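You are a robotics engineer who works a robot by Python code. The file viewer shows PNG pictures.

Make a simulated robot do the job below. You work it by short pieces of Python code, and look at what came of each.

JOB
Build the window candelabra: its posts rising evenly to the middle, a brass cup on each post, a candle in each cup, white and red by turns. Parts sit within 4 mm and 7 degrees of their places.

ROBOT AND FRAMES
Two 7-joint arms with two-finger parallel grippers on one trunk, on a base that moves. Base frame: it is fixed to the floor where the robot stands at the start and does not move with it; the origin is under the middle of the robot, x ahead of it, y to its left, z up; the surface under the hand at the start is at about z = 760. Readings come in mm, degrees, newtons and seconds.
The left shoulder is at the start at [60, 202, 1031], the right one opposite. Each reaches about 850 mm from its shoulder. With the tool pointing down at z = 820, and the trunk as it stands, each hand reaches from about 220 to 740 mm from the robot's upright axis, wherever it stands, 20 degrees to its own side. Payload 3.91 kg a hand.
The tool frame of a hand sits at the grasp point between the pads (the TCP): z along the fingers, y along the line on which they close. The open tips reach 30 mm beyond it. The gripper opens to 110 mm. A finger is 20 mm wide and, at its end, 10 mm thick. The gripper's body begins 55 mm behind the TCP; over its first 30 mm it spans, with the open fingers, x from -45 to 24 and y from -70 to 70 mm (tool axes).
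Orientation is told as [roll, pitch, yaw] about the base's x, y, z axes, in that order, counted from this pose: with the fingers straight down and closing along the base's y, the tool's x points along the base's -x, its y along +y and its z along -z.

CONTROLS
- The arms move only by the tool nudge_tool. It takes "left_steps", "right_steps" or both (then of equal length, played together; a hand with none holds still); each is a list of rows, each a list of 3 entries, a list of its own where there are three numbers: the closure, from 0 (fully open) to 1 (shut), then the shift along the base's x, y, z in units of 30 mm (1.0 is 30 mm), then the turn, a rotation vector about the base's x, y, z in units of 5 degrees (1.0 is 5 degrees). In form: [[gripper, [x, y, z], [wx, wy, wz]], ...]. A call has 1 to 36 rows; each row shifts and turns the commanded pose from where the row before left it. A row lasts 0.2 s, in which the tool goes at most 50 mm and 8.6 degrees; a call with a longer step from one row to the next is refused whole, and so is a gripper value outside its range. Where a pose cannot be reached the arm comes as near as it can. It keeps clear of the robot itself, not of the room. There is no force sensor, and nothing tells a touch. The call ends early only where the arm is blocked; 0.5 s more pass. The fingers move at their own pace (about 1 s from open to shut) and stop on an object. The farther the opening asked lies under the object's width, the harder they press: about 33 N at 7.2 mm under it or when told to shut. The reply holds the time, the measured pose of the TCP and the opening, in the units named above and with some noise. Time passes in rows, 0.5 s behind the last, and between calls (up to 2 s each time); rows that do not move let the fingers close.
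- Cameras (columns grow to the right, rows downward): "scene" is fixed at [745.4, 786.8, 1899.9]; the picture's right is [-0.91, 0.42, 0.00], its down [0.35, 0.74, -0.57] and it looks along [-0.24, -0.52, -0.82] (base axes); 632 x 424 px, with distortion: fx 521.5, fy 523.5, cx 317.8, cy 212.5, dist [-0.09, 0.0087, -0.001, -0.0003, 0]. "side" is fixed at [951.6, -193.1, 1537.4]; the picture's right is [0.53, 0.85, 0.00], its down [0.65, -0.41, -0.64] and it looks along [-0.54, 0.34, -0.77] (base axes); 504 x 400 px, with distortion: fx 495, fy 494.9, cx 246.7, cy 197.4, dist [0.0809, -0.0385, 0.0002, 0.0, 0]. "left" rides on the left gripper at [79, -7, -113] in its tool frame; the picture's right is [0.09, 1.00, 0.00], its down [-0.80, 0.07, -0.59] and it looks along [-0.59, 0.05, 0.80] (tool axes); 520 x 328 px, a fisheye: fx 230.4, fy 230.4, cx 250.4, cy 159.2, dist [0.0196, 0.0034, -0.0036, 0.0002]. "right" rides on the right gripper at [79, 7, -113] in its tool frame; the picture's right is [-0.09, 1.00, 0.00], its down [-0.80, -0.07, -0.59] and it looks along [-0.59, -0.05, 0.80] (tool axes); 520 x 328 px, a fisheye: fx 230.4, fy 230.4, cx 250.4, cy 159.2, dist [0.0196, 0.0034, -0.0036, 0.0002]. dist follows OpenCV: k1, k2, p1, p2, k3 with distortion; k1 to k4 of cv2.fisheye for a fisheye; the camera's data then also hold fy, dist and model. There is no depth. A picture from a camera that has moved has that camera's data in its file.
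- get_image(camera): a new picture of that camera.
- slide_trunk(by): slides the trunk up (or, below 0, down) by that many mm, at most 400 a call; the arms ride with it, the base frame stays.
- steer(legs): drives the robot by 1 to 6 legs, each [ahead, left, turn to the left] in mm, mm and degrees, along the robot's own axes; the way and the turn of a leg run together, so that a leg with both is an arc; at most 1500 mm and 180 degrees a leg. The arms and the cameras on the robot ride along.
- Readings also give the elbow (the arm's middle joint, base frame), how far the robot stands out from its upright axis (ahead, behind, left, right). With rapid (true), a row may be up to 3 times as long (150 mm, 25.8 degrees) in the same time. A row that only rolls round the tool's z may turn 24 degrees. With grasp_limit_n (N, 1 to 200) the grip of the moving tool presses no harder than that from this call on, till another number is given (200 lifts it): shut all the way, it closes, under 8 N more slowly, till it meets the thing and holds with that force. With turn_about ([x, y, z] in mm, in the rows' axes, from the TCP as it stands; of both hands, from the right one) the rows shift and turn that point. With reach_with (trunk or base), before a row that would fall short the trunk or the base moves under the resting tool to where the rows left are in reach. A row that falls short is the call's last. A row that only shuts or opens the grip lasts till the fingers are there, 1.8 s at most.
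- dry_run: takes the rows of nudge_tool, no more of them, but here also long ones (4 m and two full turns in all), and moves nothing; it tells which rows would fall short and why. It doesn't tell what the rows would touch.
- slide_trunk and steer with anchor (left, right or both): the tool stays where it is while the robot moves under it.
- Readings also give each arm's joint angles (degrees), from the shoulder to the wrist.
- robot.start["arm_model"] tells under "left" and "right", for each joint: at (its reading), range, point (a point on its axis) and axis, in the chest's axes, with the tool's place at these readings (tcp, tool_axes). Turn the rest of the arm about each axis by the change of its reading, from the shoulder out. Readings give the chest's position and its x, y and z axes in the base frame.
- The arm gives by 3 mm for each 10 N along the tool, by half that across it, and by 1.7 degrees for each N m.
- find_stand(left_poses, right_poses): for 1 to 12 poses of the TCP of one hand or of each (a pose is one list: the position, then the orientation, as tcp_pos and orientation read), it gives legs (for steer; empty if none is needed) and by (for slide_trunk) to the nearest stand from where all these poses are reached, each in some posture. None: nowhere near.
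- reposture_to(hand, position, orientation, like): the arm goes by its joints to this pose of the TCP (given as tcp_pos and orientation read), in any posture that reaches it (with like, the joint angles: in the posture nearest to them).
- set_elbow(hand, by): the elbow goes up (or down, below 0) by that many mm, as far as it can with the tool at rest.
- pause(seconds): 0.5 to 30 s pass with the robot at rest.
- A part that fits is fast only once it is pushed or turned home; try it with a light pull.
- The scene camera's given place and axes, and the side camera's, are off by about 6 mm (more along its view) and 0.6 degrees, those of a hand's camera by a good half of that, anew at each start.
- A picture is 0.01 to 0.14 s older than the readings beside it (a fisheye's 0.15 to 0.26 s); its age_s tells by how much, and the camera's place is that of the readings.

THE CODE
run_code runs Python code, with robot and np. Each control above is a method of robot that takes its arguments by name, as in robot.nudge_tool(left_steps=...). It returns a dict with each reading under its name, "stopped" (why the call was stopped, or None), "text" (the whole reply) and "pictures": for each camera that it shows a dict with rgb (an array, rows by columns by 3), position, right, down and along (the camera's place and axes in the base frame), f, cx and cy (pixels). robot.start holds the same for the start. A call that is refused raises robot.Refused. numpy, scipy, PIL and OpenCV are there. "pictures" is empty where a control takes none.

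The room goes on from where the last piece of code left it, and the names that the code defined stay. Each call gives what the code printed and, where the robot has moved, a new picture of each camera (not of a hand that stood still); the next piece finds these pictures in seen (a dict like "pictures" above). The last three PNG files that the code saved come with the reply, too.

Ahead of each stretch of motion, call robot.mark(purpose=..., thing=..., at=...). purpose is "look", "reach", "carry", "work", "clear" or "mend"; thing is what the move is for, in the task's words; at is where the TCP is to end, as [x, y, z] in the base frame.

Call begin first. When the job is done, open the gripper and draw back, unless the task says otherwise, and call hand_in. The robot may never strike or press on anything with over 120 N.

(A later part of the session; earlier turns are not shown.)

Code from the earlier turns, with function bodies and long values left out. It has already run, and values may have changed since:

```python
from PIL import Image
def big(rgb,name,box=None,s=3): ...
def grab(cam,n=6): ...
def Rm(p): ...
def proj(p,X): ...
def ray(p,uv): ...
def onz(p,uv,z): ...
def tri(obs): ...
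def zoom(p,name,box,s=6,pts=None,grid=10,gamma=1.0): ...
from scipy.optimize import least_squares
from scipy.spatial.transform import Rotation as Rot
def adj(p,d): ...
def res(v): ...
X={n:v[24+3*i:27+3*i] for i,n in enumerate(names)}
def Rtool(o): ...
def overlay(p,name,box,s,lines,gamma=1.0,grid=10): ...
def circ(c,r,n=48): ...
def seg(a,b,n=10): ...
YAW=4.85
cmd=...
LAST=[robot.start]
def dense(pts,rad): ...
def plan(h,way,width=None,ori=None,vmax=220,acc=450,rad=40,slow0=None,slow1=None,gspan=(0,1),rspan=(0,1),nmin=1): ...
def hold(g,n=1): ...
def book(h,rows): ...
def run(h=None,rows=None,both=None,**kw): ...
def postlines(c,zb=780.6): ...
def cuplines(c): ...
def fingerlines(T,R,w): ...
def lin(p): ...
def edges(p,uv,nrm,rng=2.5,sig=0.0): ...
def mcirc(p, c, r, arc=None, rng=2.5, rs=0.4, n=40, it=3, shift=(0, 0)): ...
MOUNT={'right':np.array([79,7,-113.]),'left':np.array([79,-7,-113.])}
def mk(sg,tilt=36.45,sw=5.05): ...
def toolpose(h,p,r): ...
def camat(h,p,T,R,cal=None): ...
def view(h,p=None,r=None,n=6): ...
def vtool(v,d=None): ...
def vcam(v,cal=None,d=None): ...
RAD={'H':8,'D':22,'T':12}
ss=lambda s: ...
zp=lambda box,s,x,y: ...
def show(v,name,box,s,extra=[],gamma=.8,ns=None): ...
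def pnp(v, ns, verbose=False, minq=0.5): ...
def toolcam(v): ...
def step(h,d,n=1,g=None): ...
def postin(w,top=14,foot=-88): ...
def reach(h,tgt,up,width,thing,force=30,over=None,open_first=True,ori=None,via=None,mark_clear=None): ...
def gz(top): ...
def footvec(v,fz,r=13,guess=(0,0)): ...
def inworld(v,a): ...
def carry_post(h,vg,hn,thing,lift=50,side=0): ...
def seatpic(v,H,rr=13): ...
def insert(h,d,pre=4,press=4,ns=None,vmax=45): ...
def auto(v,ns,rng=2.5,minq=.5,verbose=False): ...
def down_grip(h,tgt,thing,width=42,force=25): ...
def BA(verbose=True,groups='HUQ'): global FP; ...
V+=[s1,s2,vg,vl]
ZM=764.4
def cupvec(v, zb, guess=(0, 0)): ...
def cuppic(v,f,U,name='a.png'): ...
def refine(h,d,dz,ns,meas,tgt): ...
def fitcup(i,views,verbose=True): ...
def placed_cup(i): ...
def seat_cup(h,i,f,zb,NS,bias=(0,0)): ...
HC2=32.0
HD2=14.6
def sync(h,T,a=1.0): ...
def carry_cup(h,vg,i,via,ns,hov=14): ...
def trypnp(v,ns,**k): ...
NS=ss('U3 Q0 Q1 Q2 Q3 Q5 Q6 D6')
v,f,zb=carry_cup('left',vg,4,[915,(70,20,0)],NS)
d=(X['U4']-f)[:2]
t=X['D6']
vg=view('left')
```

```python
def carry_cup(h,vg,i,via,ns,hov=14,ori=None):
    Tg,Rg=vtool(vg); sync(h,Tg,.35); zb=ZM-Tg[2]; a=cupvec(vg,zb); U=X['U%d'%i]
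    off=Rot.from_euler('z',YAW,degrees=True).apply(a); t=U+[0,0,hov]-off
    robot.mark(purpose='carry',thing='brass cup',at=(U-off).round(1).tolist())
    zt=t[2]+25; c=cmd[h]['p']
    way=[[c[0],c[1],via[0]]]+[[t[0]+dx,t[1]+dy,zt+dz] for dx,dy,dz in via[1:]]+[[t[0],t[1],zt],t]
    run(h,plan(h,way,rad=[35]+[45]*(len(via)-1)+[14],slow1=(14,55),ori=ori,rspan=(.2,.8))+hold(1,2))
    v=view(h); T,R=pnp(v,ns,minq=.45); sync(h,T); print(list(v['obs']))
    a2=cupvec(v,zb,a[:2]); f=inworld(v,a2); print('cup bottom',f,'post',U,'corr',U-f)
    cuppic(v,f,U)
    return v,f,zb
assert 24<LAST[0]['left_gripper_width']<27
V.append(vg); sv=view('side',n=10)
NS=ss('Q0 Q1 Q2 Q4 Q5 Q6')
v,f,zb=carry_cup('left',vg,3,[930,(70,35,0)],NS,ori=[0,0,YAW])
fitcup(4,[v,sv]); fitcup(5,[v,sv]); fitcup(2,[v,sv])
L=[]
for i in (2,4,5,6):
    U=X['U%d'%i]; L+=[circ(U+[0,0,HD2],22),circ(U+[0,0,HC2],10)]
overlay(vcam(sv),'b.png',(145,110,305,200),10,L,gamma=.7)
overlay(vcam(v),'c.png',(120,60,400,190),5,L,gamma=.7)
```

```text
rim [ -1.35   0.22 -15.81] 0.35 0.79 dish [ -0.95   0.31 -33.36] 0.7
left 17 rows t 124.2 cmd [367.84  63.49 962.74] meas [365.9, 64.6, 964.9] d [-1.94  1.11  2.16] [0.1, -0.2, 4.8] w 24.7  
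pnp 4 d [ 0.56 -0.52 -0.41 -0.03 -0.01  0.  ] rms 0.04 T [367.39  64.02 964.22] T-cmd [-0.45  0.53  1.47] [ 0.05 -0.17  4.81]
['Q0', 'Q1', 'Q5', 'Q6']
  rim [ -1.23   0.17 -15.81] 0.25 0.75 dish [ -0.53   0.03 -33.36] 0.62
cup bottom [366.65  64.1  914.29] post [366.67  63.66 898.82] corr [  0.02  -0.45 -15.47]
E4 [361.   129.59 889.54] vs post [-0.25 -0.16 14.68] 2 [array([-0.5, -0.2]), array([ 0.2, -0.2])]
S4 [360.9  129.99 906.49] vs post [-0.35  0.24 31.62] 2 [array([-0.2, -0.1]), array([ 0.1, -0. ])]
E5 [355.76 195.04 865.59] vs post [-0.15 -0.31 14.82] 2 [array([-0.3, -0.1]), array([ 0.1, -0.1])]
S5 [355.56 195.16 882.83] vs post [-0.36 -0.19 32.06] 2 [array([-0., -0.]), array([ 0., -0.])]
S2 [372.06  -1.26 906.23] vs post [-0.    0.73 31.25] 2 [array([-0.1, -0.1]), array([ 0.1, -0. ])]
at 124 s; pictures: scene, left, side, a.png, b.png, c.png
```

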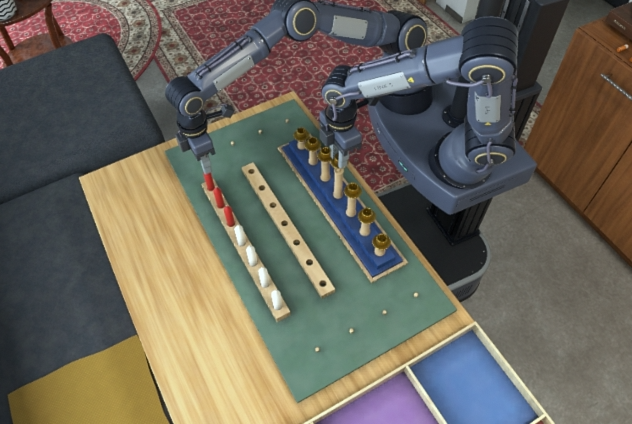

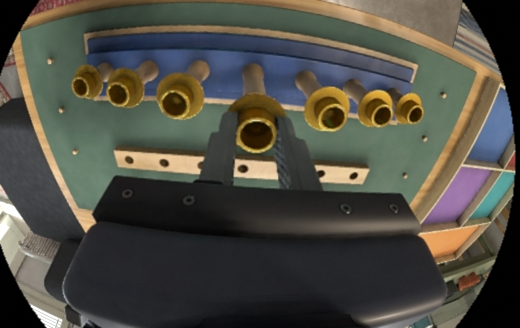

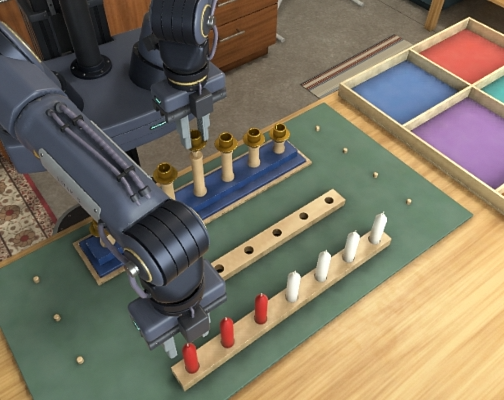

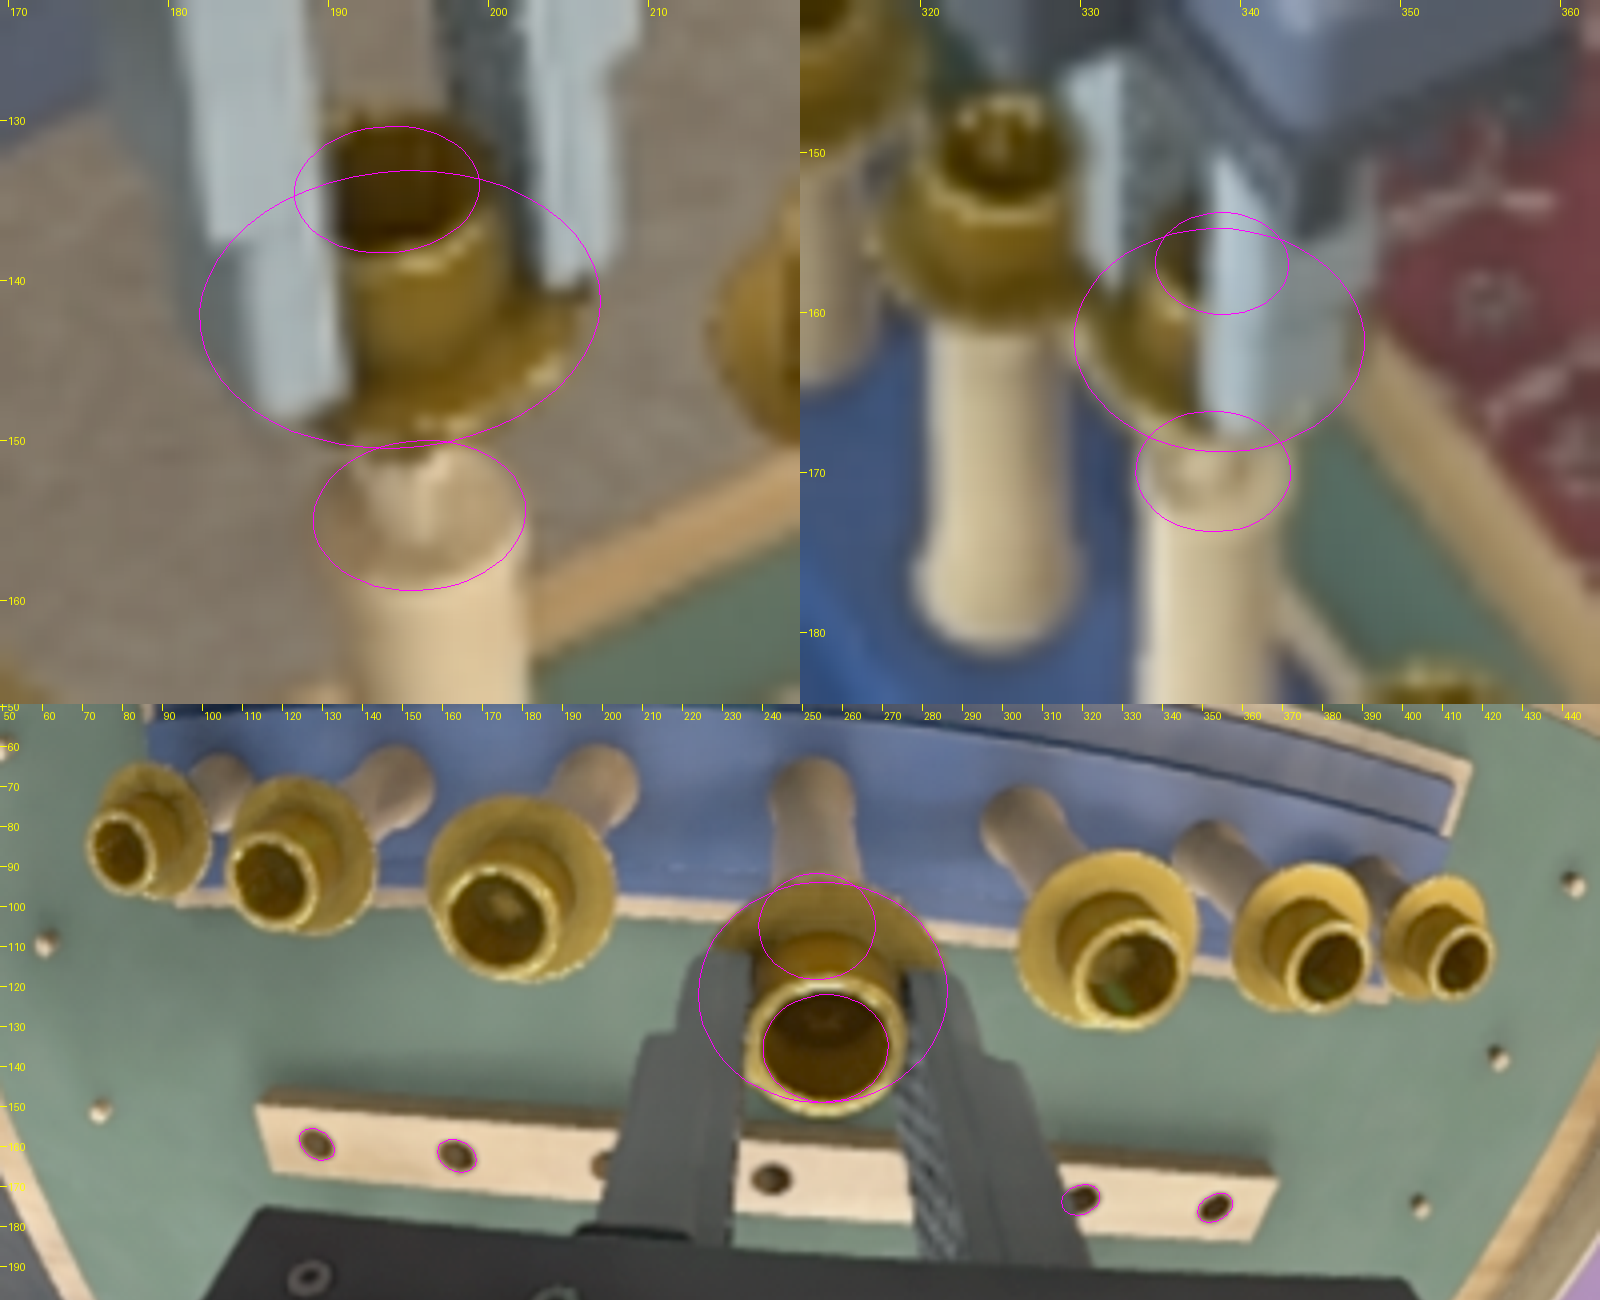

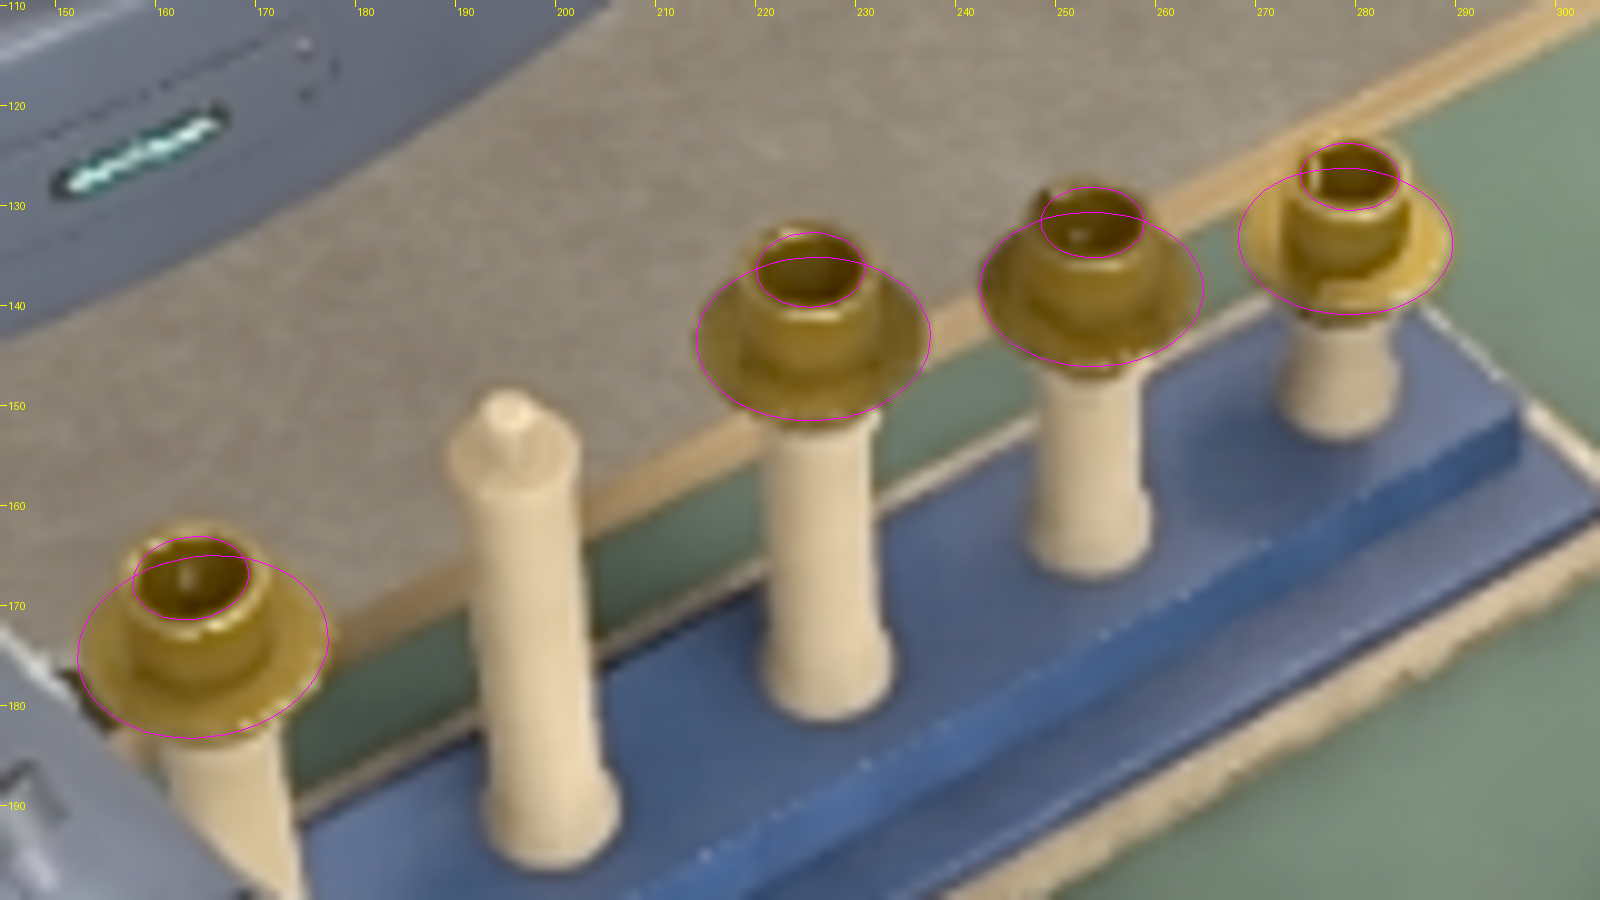

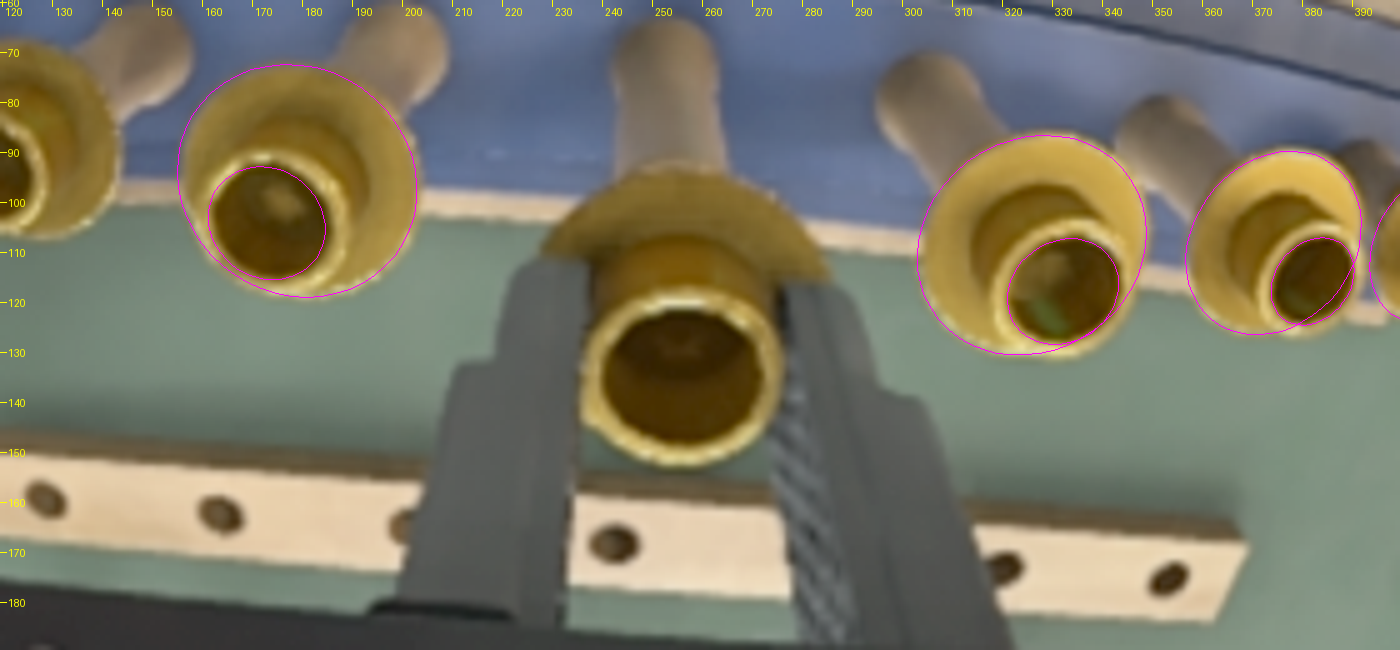

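```python
V.append(v); vcups=v
d=(X['U3']-f)[:2]
v3=seat_cup('left',3,f,zb,ss('Q0 Q1 Q5 Q6'),bias=-.3*d)
vr=view('right',n=10)
L=[]
for i in range(7):
    c=X['W0']+(X['W6']-X['W0'])*i/6
    L+=[circ([c[0],c[1],785.2],9.5),circ([c[0],c[1],850],9.5),seg([c[0],c[1],862],[c[0],c[1],867])]
overlay(vcam(vr),'a.png',(200,50,440,140),7,L,gamma=.7)
zoom(vr['p'],'b.png',(215,55,350,130),12,gamma=.7)
```

```text
left 5 rows t 125.7 cmd [367.41  63.71 946.94] meas [367.0, 63.3, 947.9] d [-0.41 -0.41  0.96] [0.1, -0.1, 4.9] w 24.7  
pnp 4 d [-0.67  1.21 -0.2   0.    0.02  0.02] rms 0.09 T [366.85  64.17 947.45] T-cmd [-0.56  0.47  0.51] [ 0.12 -0.06  4.87]
TCP - expected seat [-0.56  0.47  0.01]
  rim [ -1.24   0.17 -15.81] 0.33 0.74 dish [ -0.69   0.02 -33.36] 0.53
left 1 rows t 126.3 cmd [367.41  63.71 946.94] meas [367.3, 63.5, 948.4] d [-0.11 -0.21  1.46] [0.0, -0.2, 4.9] w 39.7  
pnp 3 d [-0.9   0.92 -0.82  0.01  0.03  0.02] rms 0.08 T [366.87  64.15 947.39] T-cmd [-0.53  0.44  0.45] [ 0.05 -0.13  4.88]
S3 [366.24  64.05 930.45] vs post [-0.43  0.4  31.63] 2 [array([0.1, 0. ]), array([-0.,  0.])]
at 126 s; pictures: scene, left, side, c.png, a.png, b.png
```

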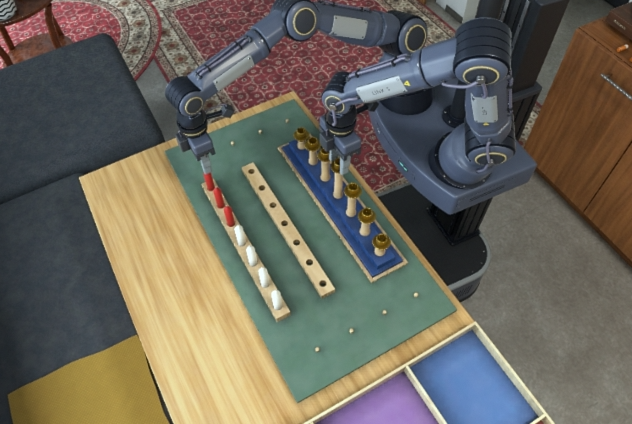

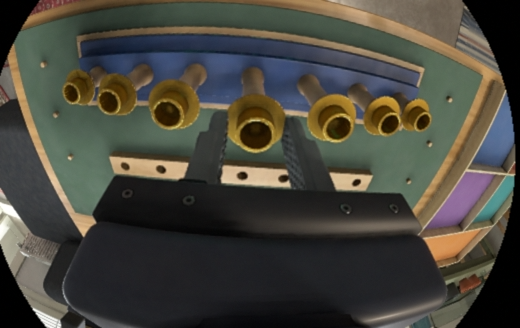

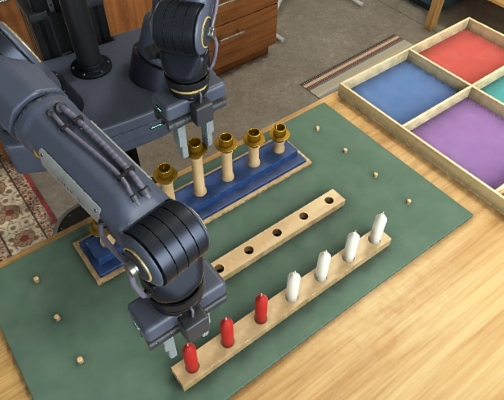

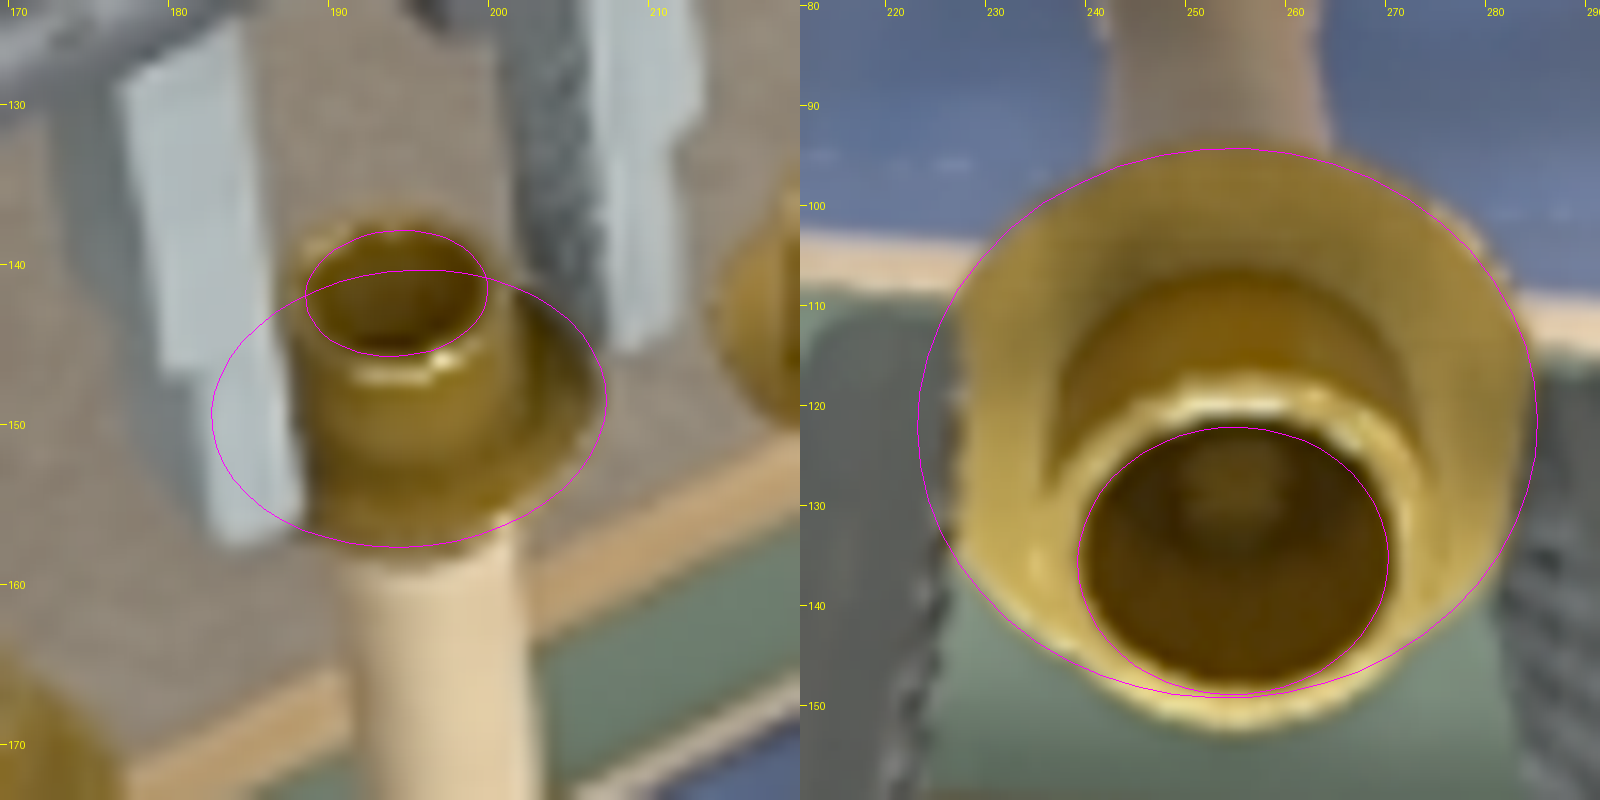

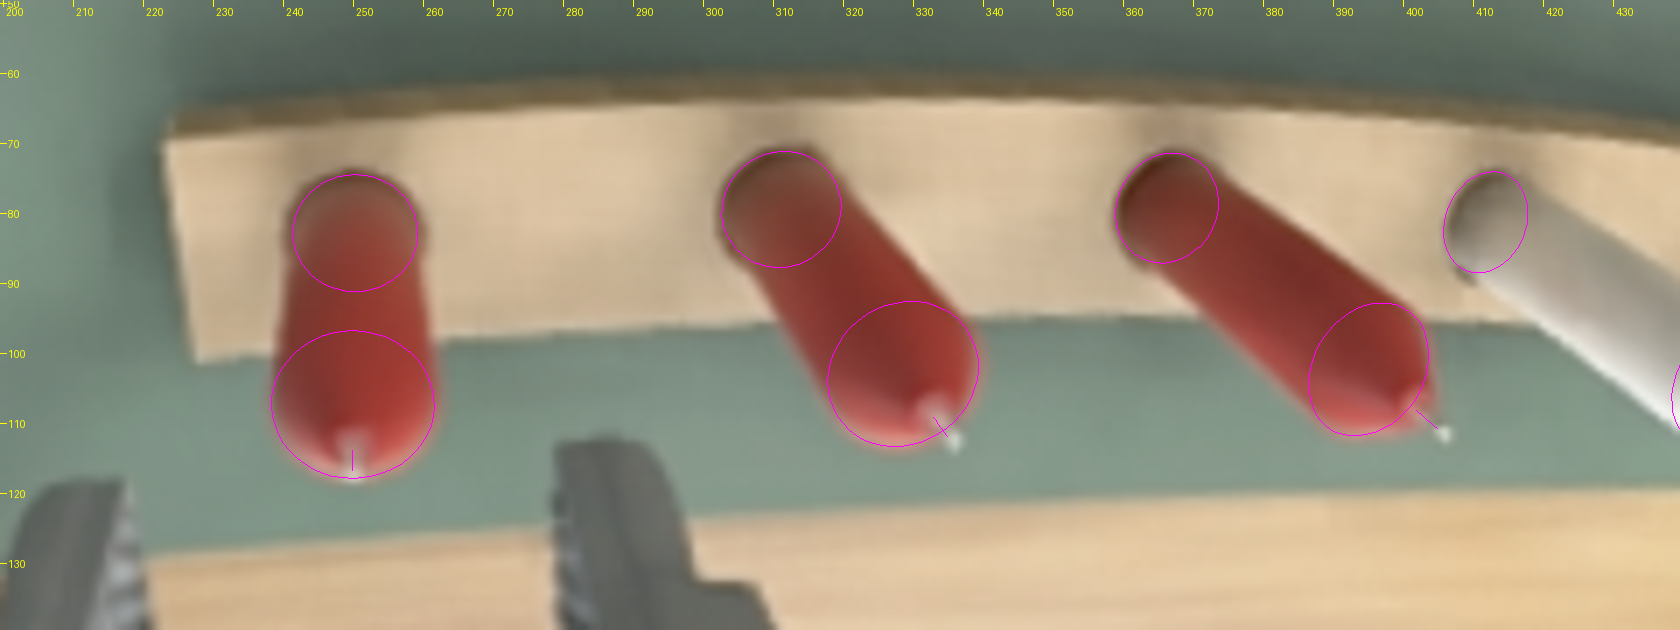

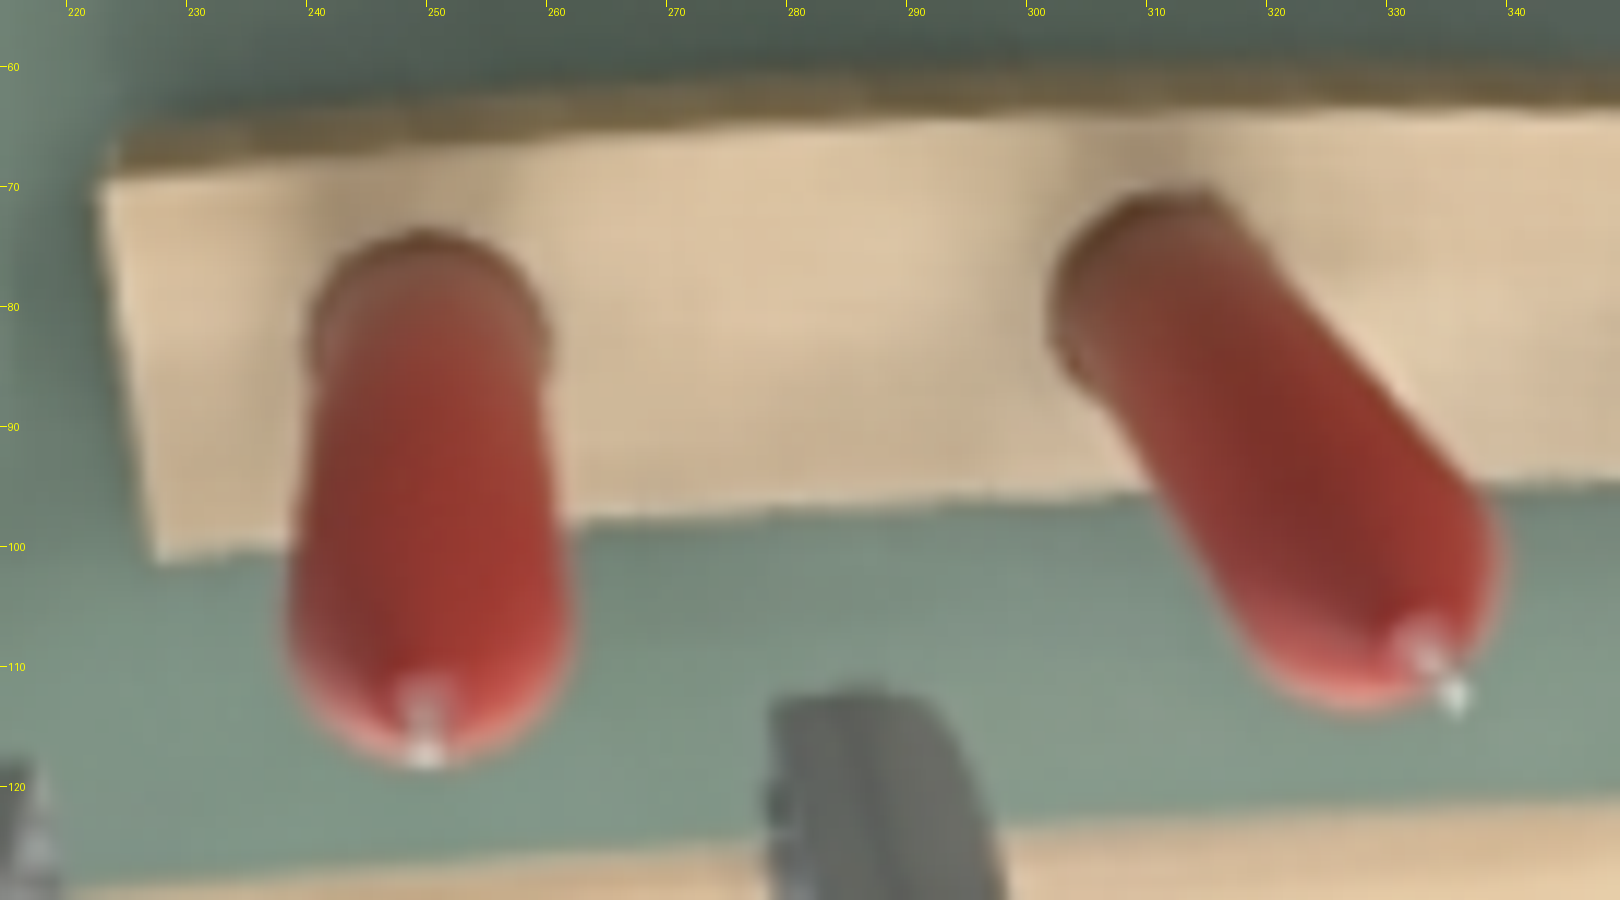

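```python
RAD.update({'N':10.5}); ZK=785.5
for i in range(7):
    c=X['W0']+(X['W6']-X['W0'])*i/6; X['N%d'%i]=np.array([c[0],c[1],ZK])
sync('right',vtool(vr)[0],.7)
c=cmd['left']['p']; w6=X['N6']; w0=X['N0']
rl=plan('left',[c+[0,0,32],[w6[0]-70,w6[1]-40,955],[w6[0],w6[1],937],[w6[0],w6[1],912]],width=40,rad=[24,50,15])
rr=plan('right',[[w0[0],w0[1],897],[w0[0],w0[1],850]],width=38,vmax=110,rad=6)
rr=rr+hold(rr[-1][0],1)+hold(1.0,max(6,len(rl)-len(rr)+1))
print(robot.dry_run(left_steps=rl)['text'])
robot.mark(purpose='reach',thing='red candle',at=[round(w0[0],1),round(w0[1],1),850])
r=run(both={'right':rr,'left':rl},grasp_limit_n=15)
vg=view('right'); vl=view('left')
L=[circ(X['N%d'%i],10.5) for i in range(7)]
overlay(vcam(vg),'a.png',(190,60,440,200),6,L,gamma=.7)
overlay(vcam(vl),'b.png',(40,40,310,160),6,L,gamma=.7)
s1=view('side',n=10); s2=view('scene',n=10)
SS=['S%d'%i for i in range(7)]; ES=['E%d'%i for i in range(7)]
auto(s1,SS[2:],minq=.4); auto(s2,SS[:3],minq=.4)
auto(vcups,[n for n in SS+ES if n[1]!='3'],verbose=True); auto(v3,SS+[n for n in ES if n[1]!='3'])
print(list(s1['obs']),list(s2['obs']),list(v3['obs']))
```

```text
every row is in reach
right 14 rows t 129.6 cmd [ 662.36 -110.17  850.  ] meas [663.2, -111.2, 851.0] d [ 0.84 -1.03  1.  ] [0.1, -0.3, 5.0] w 19.3  
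left 14 rows t 129.6 cmd [629.67 283.66 912.  ] meas [629.1, 282.6, 910.8] d [-0.57 -1.06 -1.2 ] [0.0, -0.1, 4.8] w 39.7  
S0 [79.57 86.95] [ 0.35 -0.41 -0.05] 0.9
S1 [117.2   94.25] [1.09 1.27 0.08] 0.74
S2 [173.93 104.17] [ 1.21 -0.22  0.11] 0.75
S4 [332.62 117.59] [ 0.4  -0.45  0.09] 0.83
S5 [382.2  115.63] [ 0.07 -0.3  -0.04] 0.88
S6 [415.28 114.58] [ 0.43 -0.44 -0.16] 0.86
E0 [87.66 81.92] [ 0.23 -0.28  0.18] 0.48
E1 [124.79  88.14] [0.71 1.3  0.01] 0.59
E2 [179.44  96.59] [ 1.08  0.   -0.  ] 0.61
E4 [326.87 109.46] [ 0.47 -0.03 -0.15] 0.65
E5 [375.   108.76] [ 0.25  0.02 -0.02] 0.58
E6 [407.9  108.68] [ 0.44 -0.18 -0.18] 0.56
['S2', 'S3', 'S4', 'S5', 'S6'] ['S0', 'S1', 'S2'] ['Q0', 'Q1', 'Q6', 'S0', 'S1', 'S2', 'S3', 'S4', 'S5', 'S6', 'E2', 'E4']
at 130 s; pictures: scene, right, left, side, a.png, b.png
```

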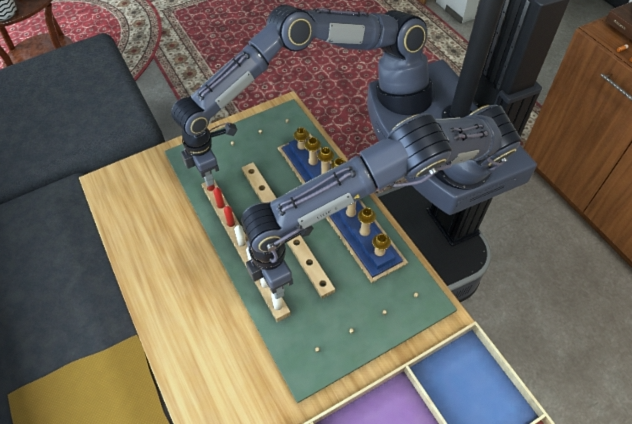

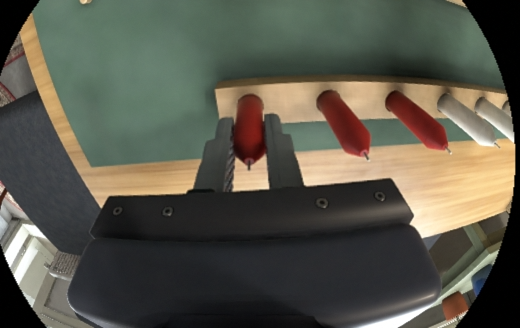

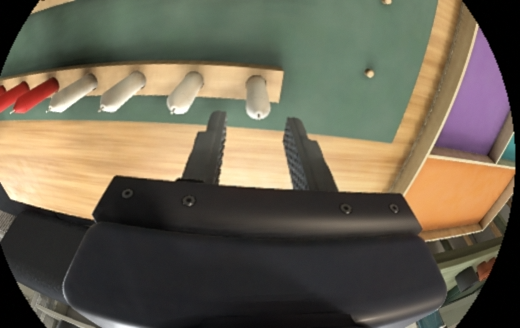

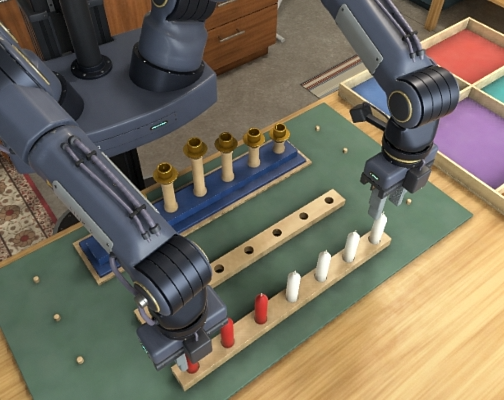

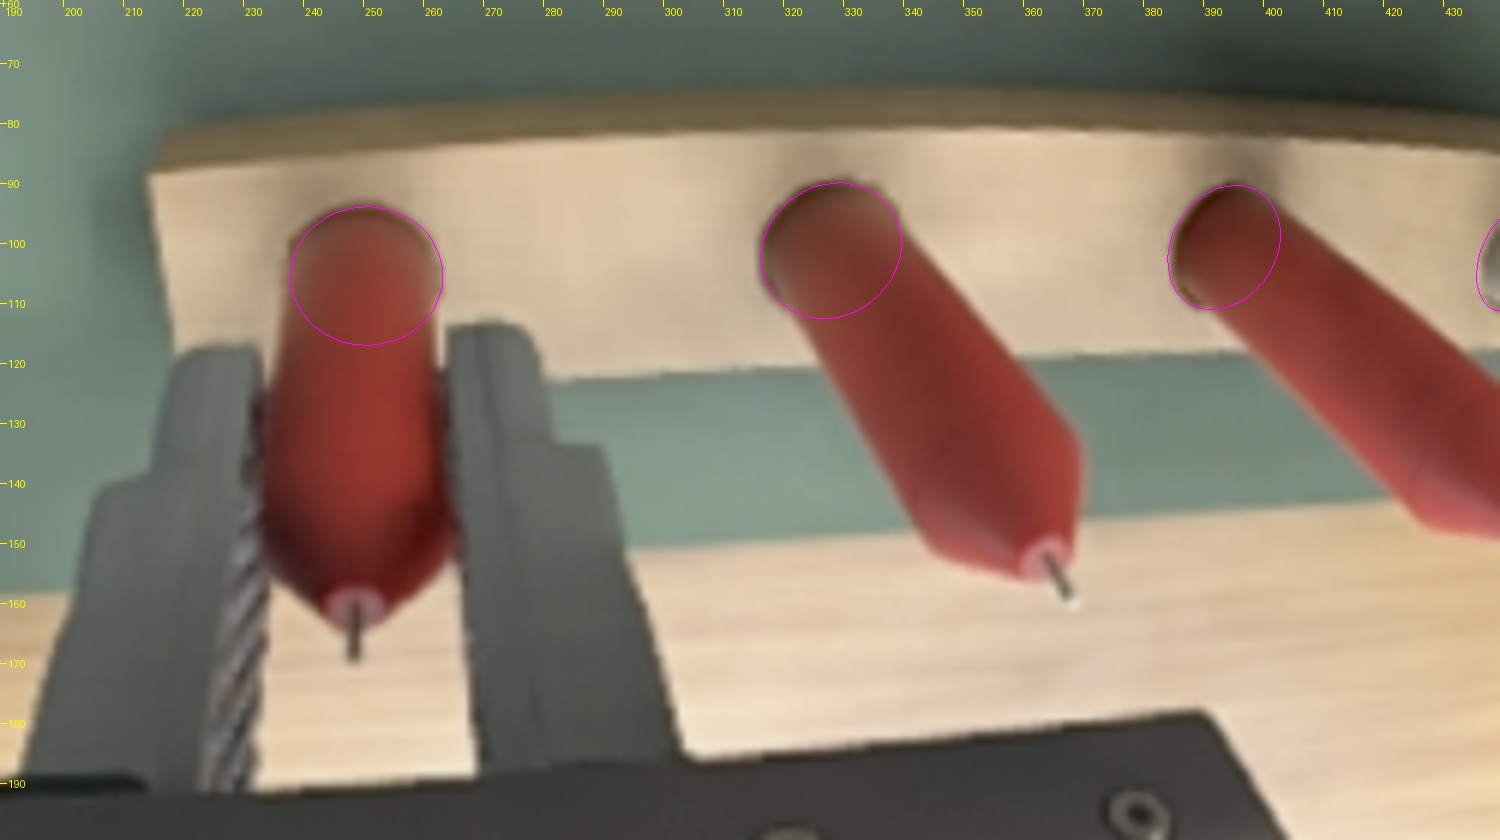

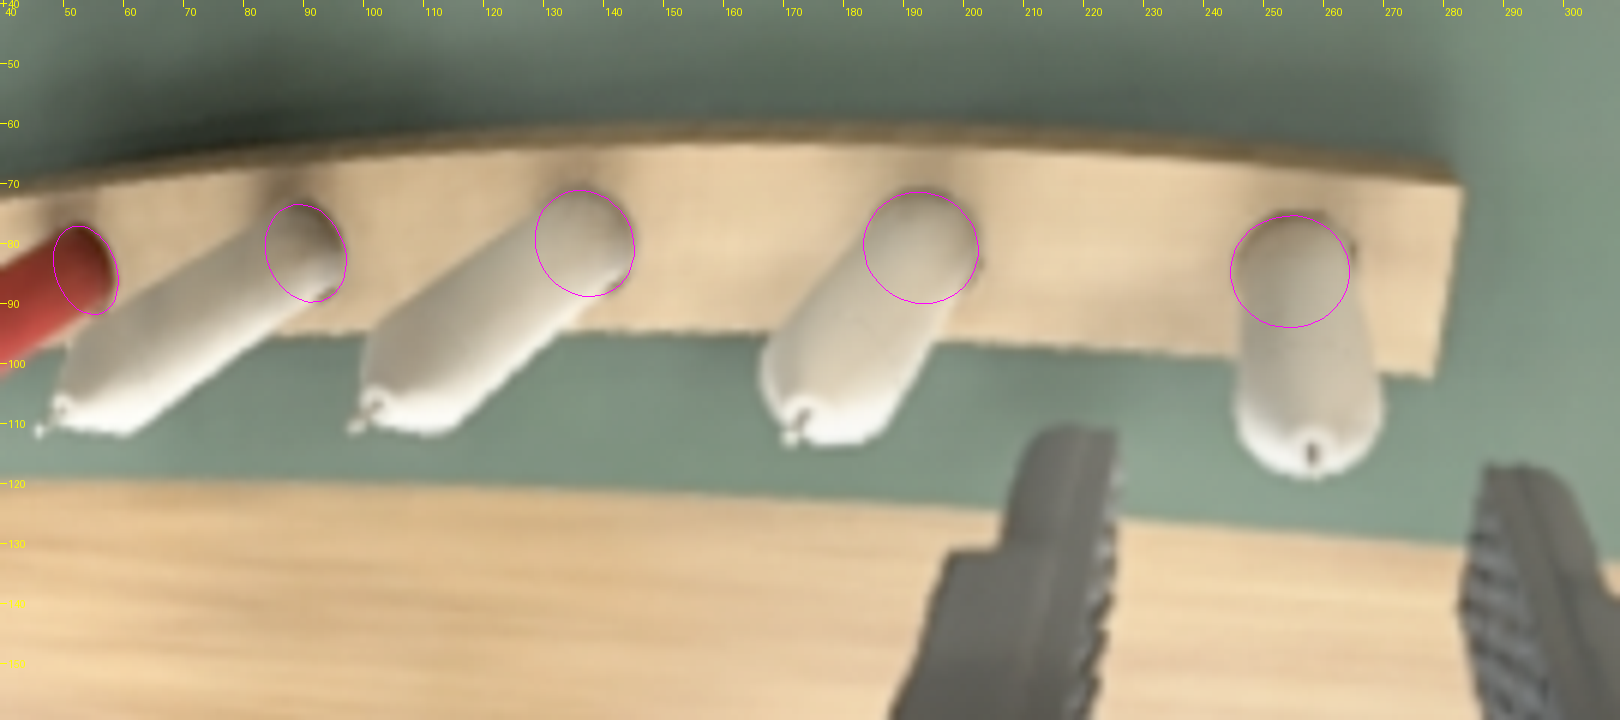

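```python
def fit_rims(views,idx=range(7)):
    for i in idx:
        for n,hz in (('S%d'%i,31.7),('E%d'%i,14.7)):
            ob=[(vcam(w),w['obs'][n][0],.25 if w['h'] in MOUNT else .35) for w in views if n in w['obs']]
            z0=X['U%d'%i][2]+hz
            pri=(X['U%d'%i][:2],1.5) if n[0]=='S' else (X['S%d'%i][:2],.2)
            f=lambda P:np.concatenate([(proj(p,P)[0]-u)/s for p,u,s in ob]+[[(P[2]-z0)/.25],(P[:2]-pri[0])/pri[1]])
            s=least_squares(f,X[n],loss='soft_l1'); X[n]=s.x
            if n[0]=='S': print(n,X[n],X[n]-X['U%d'%i],len(ob),round(s.cost,1))
CV=[s1,s2,vcups,v3]
rv=[w for w in V if w['h']=='right'][-1]   # hover over the third post: cups 0 and 1 are in view
auto(rv,ss('S0 S1 E0 E1'),verbose=True); CV.append(rv)
fit_rims(CV)
for w in CV:
    for n in SS+ES:
        if w in [rv] or w is vcups: pass
def carry_candle(h,vg,i,thing,ns,side=0,hov=8,zbot=764.5):
    Tg,Rg=vtool(vg); sync(h,Tg,.35); zb=zbot-Tg[2]; S=X['S%d'%i]; a=np.array(vg.get('a',[0,0]))
    off=Rot.from_euler('z',YAW,degrees=True).apply([a[0],a[1],zb]); t=S+[0,0,hov]-off
    robot.mark(purpose='carry',thing=thing,at=(S-[0,0,17]-off).round(1).tolist())
    zt=t[2]+24; c=cmd[h]['p']
    way=[[c[0],c[1],c[2]+125],[t[0]+75,t[1]+6+side,zt],[t[0],t[1],zt],t]
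    way[0][2]=min(way[0][2],zt)
    run(h,plan(h,way,rad=[36,45,14],slow0=(22,80),slow1=(14,55))+hold(1,2))
    v=view(h); T,R=pnp(v,ns,minq=.5); sync(h,T); print(list(v['obs']))
    return v,zb
vg['a']=[-.5,0]
NS=ss('S0 S2 S3 S4 E0 E2 E3 Q0 Q1 Q3 Q4 Q5 Q6')
v,zb=carry_candle('right',vg,1,'red candle',NS)
sv=view('side',n=10); sc=view('scene',n=10)
f=inworld(v,[-.5,0,zb]); S=X['S1']
def candlepic(v,f,S,name='a.png',r=9.8):
    L=[circ(f,r),circ(S,10.3),circ(S-[0,0,17],22)]
    im=Image.new('RGB',(1600,1400))
    for k,c in enumerate(['side','scene']):
        sv=view(c); u=proj(vcam(sv),S)[0].astype(int)
        im.paste(overlay(vcam(sv),None,(u[0]-22,u[1]-22,u[0]+22,u[1]+16),18,L,gamma=.8),(800*k,0))
    im.paste(overlay(vcam(v),None,(220,70,286,128),12,L,gamma=.7),(0,690))
    im.paste(zoom(vcam(v),None,(220,70,286,128),12,gamma=.7),(800,690)); im.save(name)
candlepic(v,f,S); print(f,S)
```

```text
S0 [120.6  116.46] [ 0.12 -0.33  0.03] 0.84
S1 [171.91 120.18] [0.79 1.56 0.08] 0.72
E0 [127.71 109.13] [ 0.06 -0.34 -0.07] 0.52
E1 [177.16 111.22] [ 0.53  1.27 -0.19] 0.63
S0 [ 383.72 -133.94  858.5 ] [-0.12 -0.01 31.68] 4 3.0
S1 [378.99 -67.7  882.56] [ 1.63  0.45 31.71] 4 2.5
S2 [372.13  -1.43 906.68] [ 0.06  0.56 31.7 ] 4 2.4
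S3 [366.19  63.99 930.52] [-0.48  0.34 31.7 ] 2 0.1
S4 [360.95 129.86 906.68] [-0.3   0.11 31.81] 3 1.9
S5 [355.67 195.43 882.49] [-0.24  0.08 31.72] 3 0.1
S6 [349.58 261.93 858.57] [-0.63  0.81 31.68] 3 0.4
right 16 rows t 133.6 cmd [379.49 -67.66 976.89] meas [381.4, -65.9, 975.9] d [ 1.91  1.76 -0.99] [0.1, -0.2, 5.0] w 19.3  
pnp 11 d [-0.93 -0.04 -0.12 -0.03 -0.   -0.13] rms 0.14 T [380.15 -66.19 976.14] T-cmd [ 0.66  1.47 -0.75] [ 0.09 -0.24  4.87]
['S0', 'S2', 'S3', 'S4', 'E0', 'E2', 'Q1', 'Q3', 'Q4', 'Q5', 'Q6']
[380.01 -66.07 889.81] [378.99 -67.7  882.56]
at 134 s; pictures: scene, right, side, a.png
```

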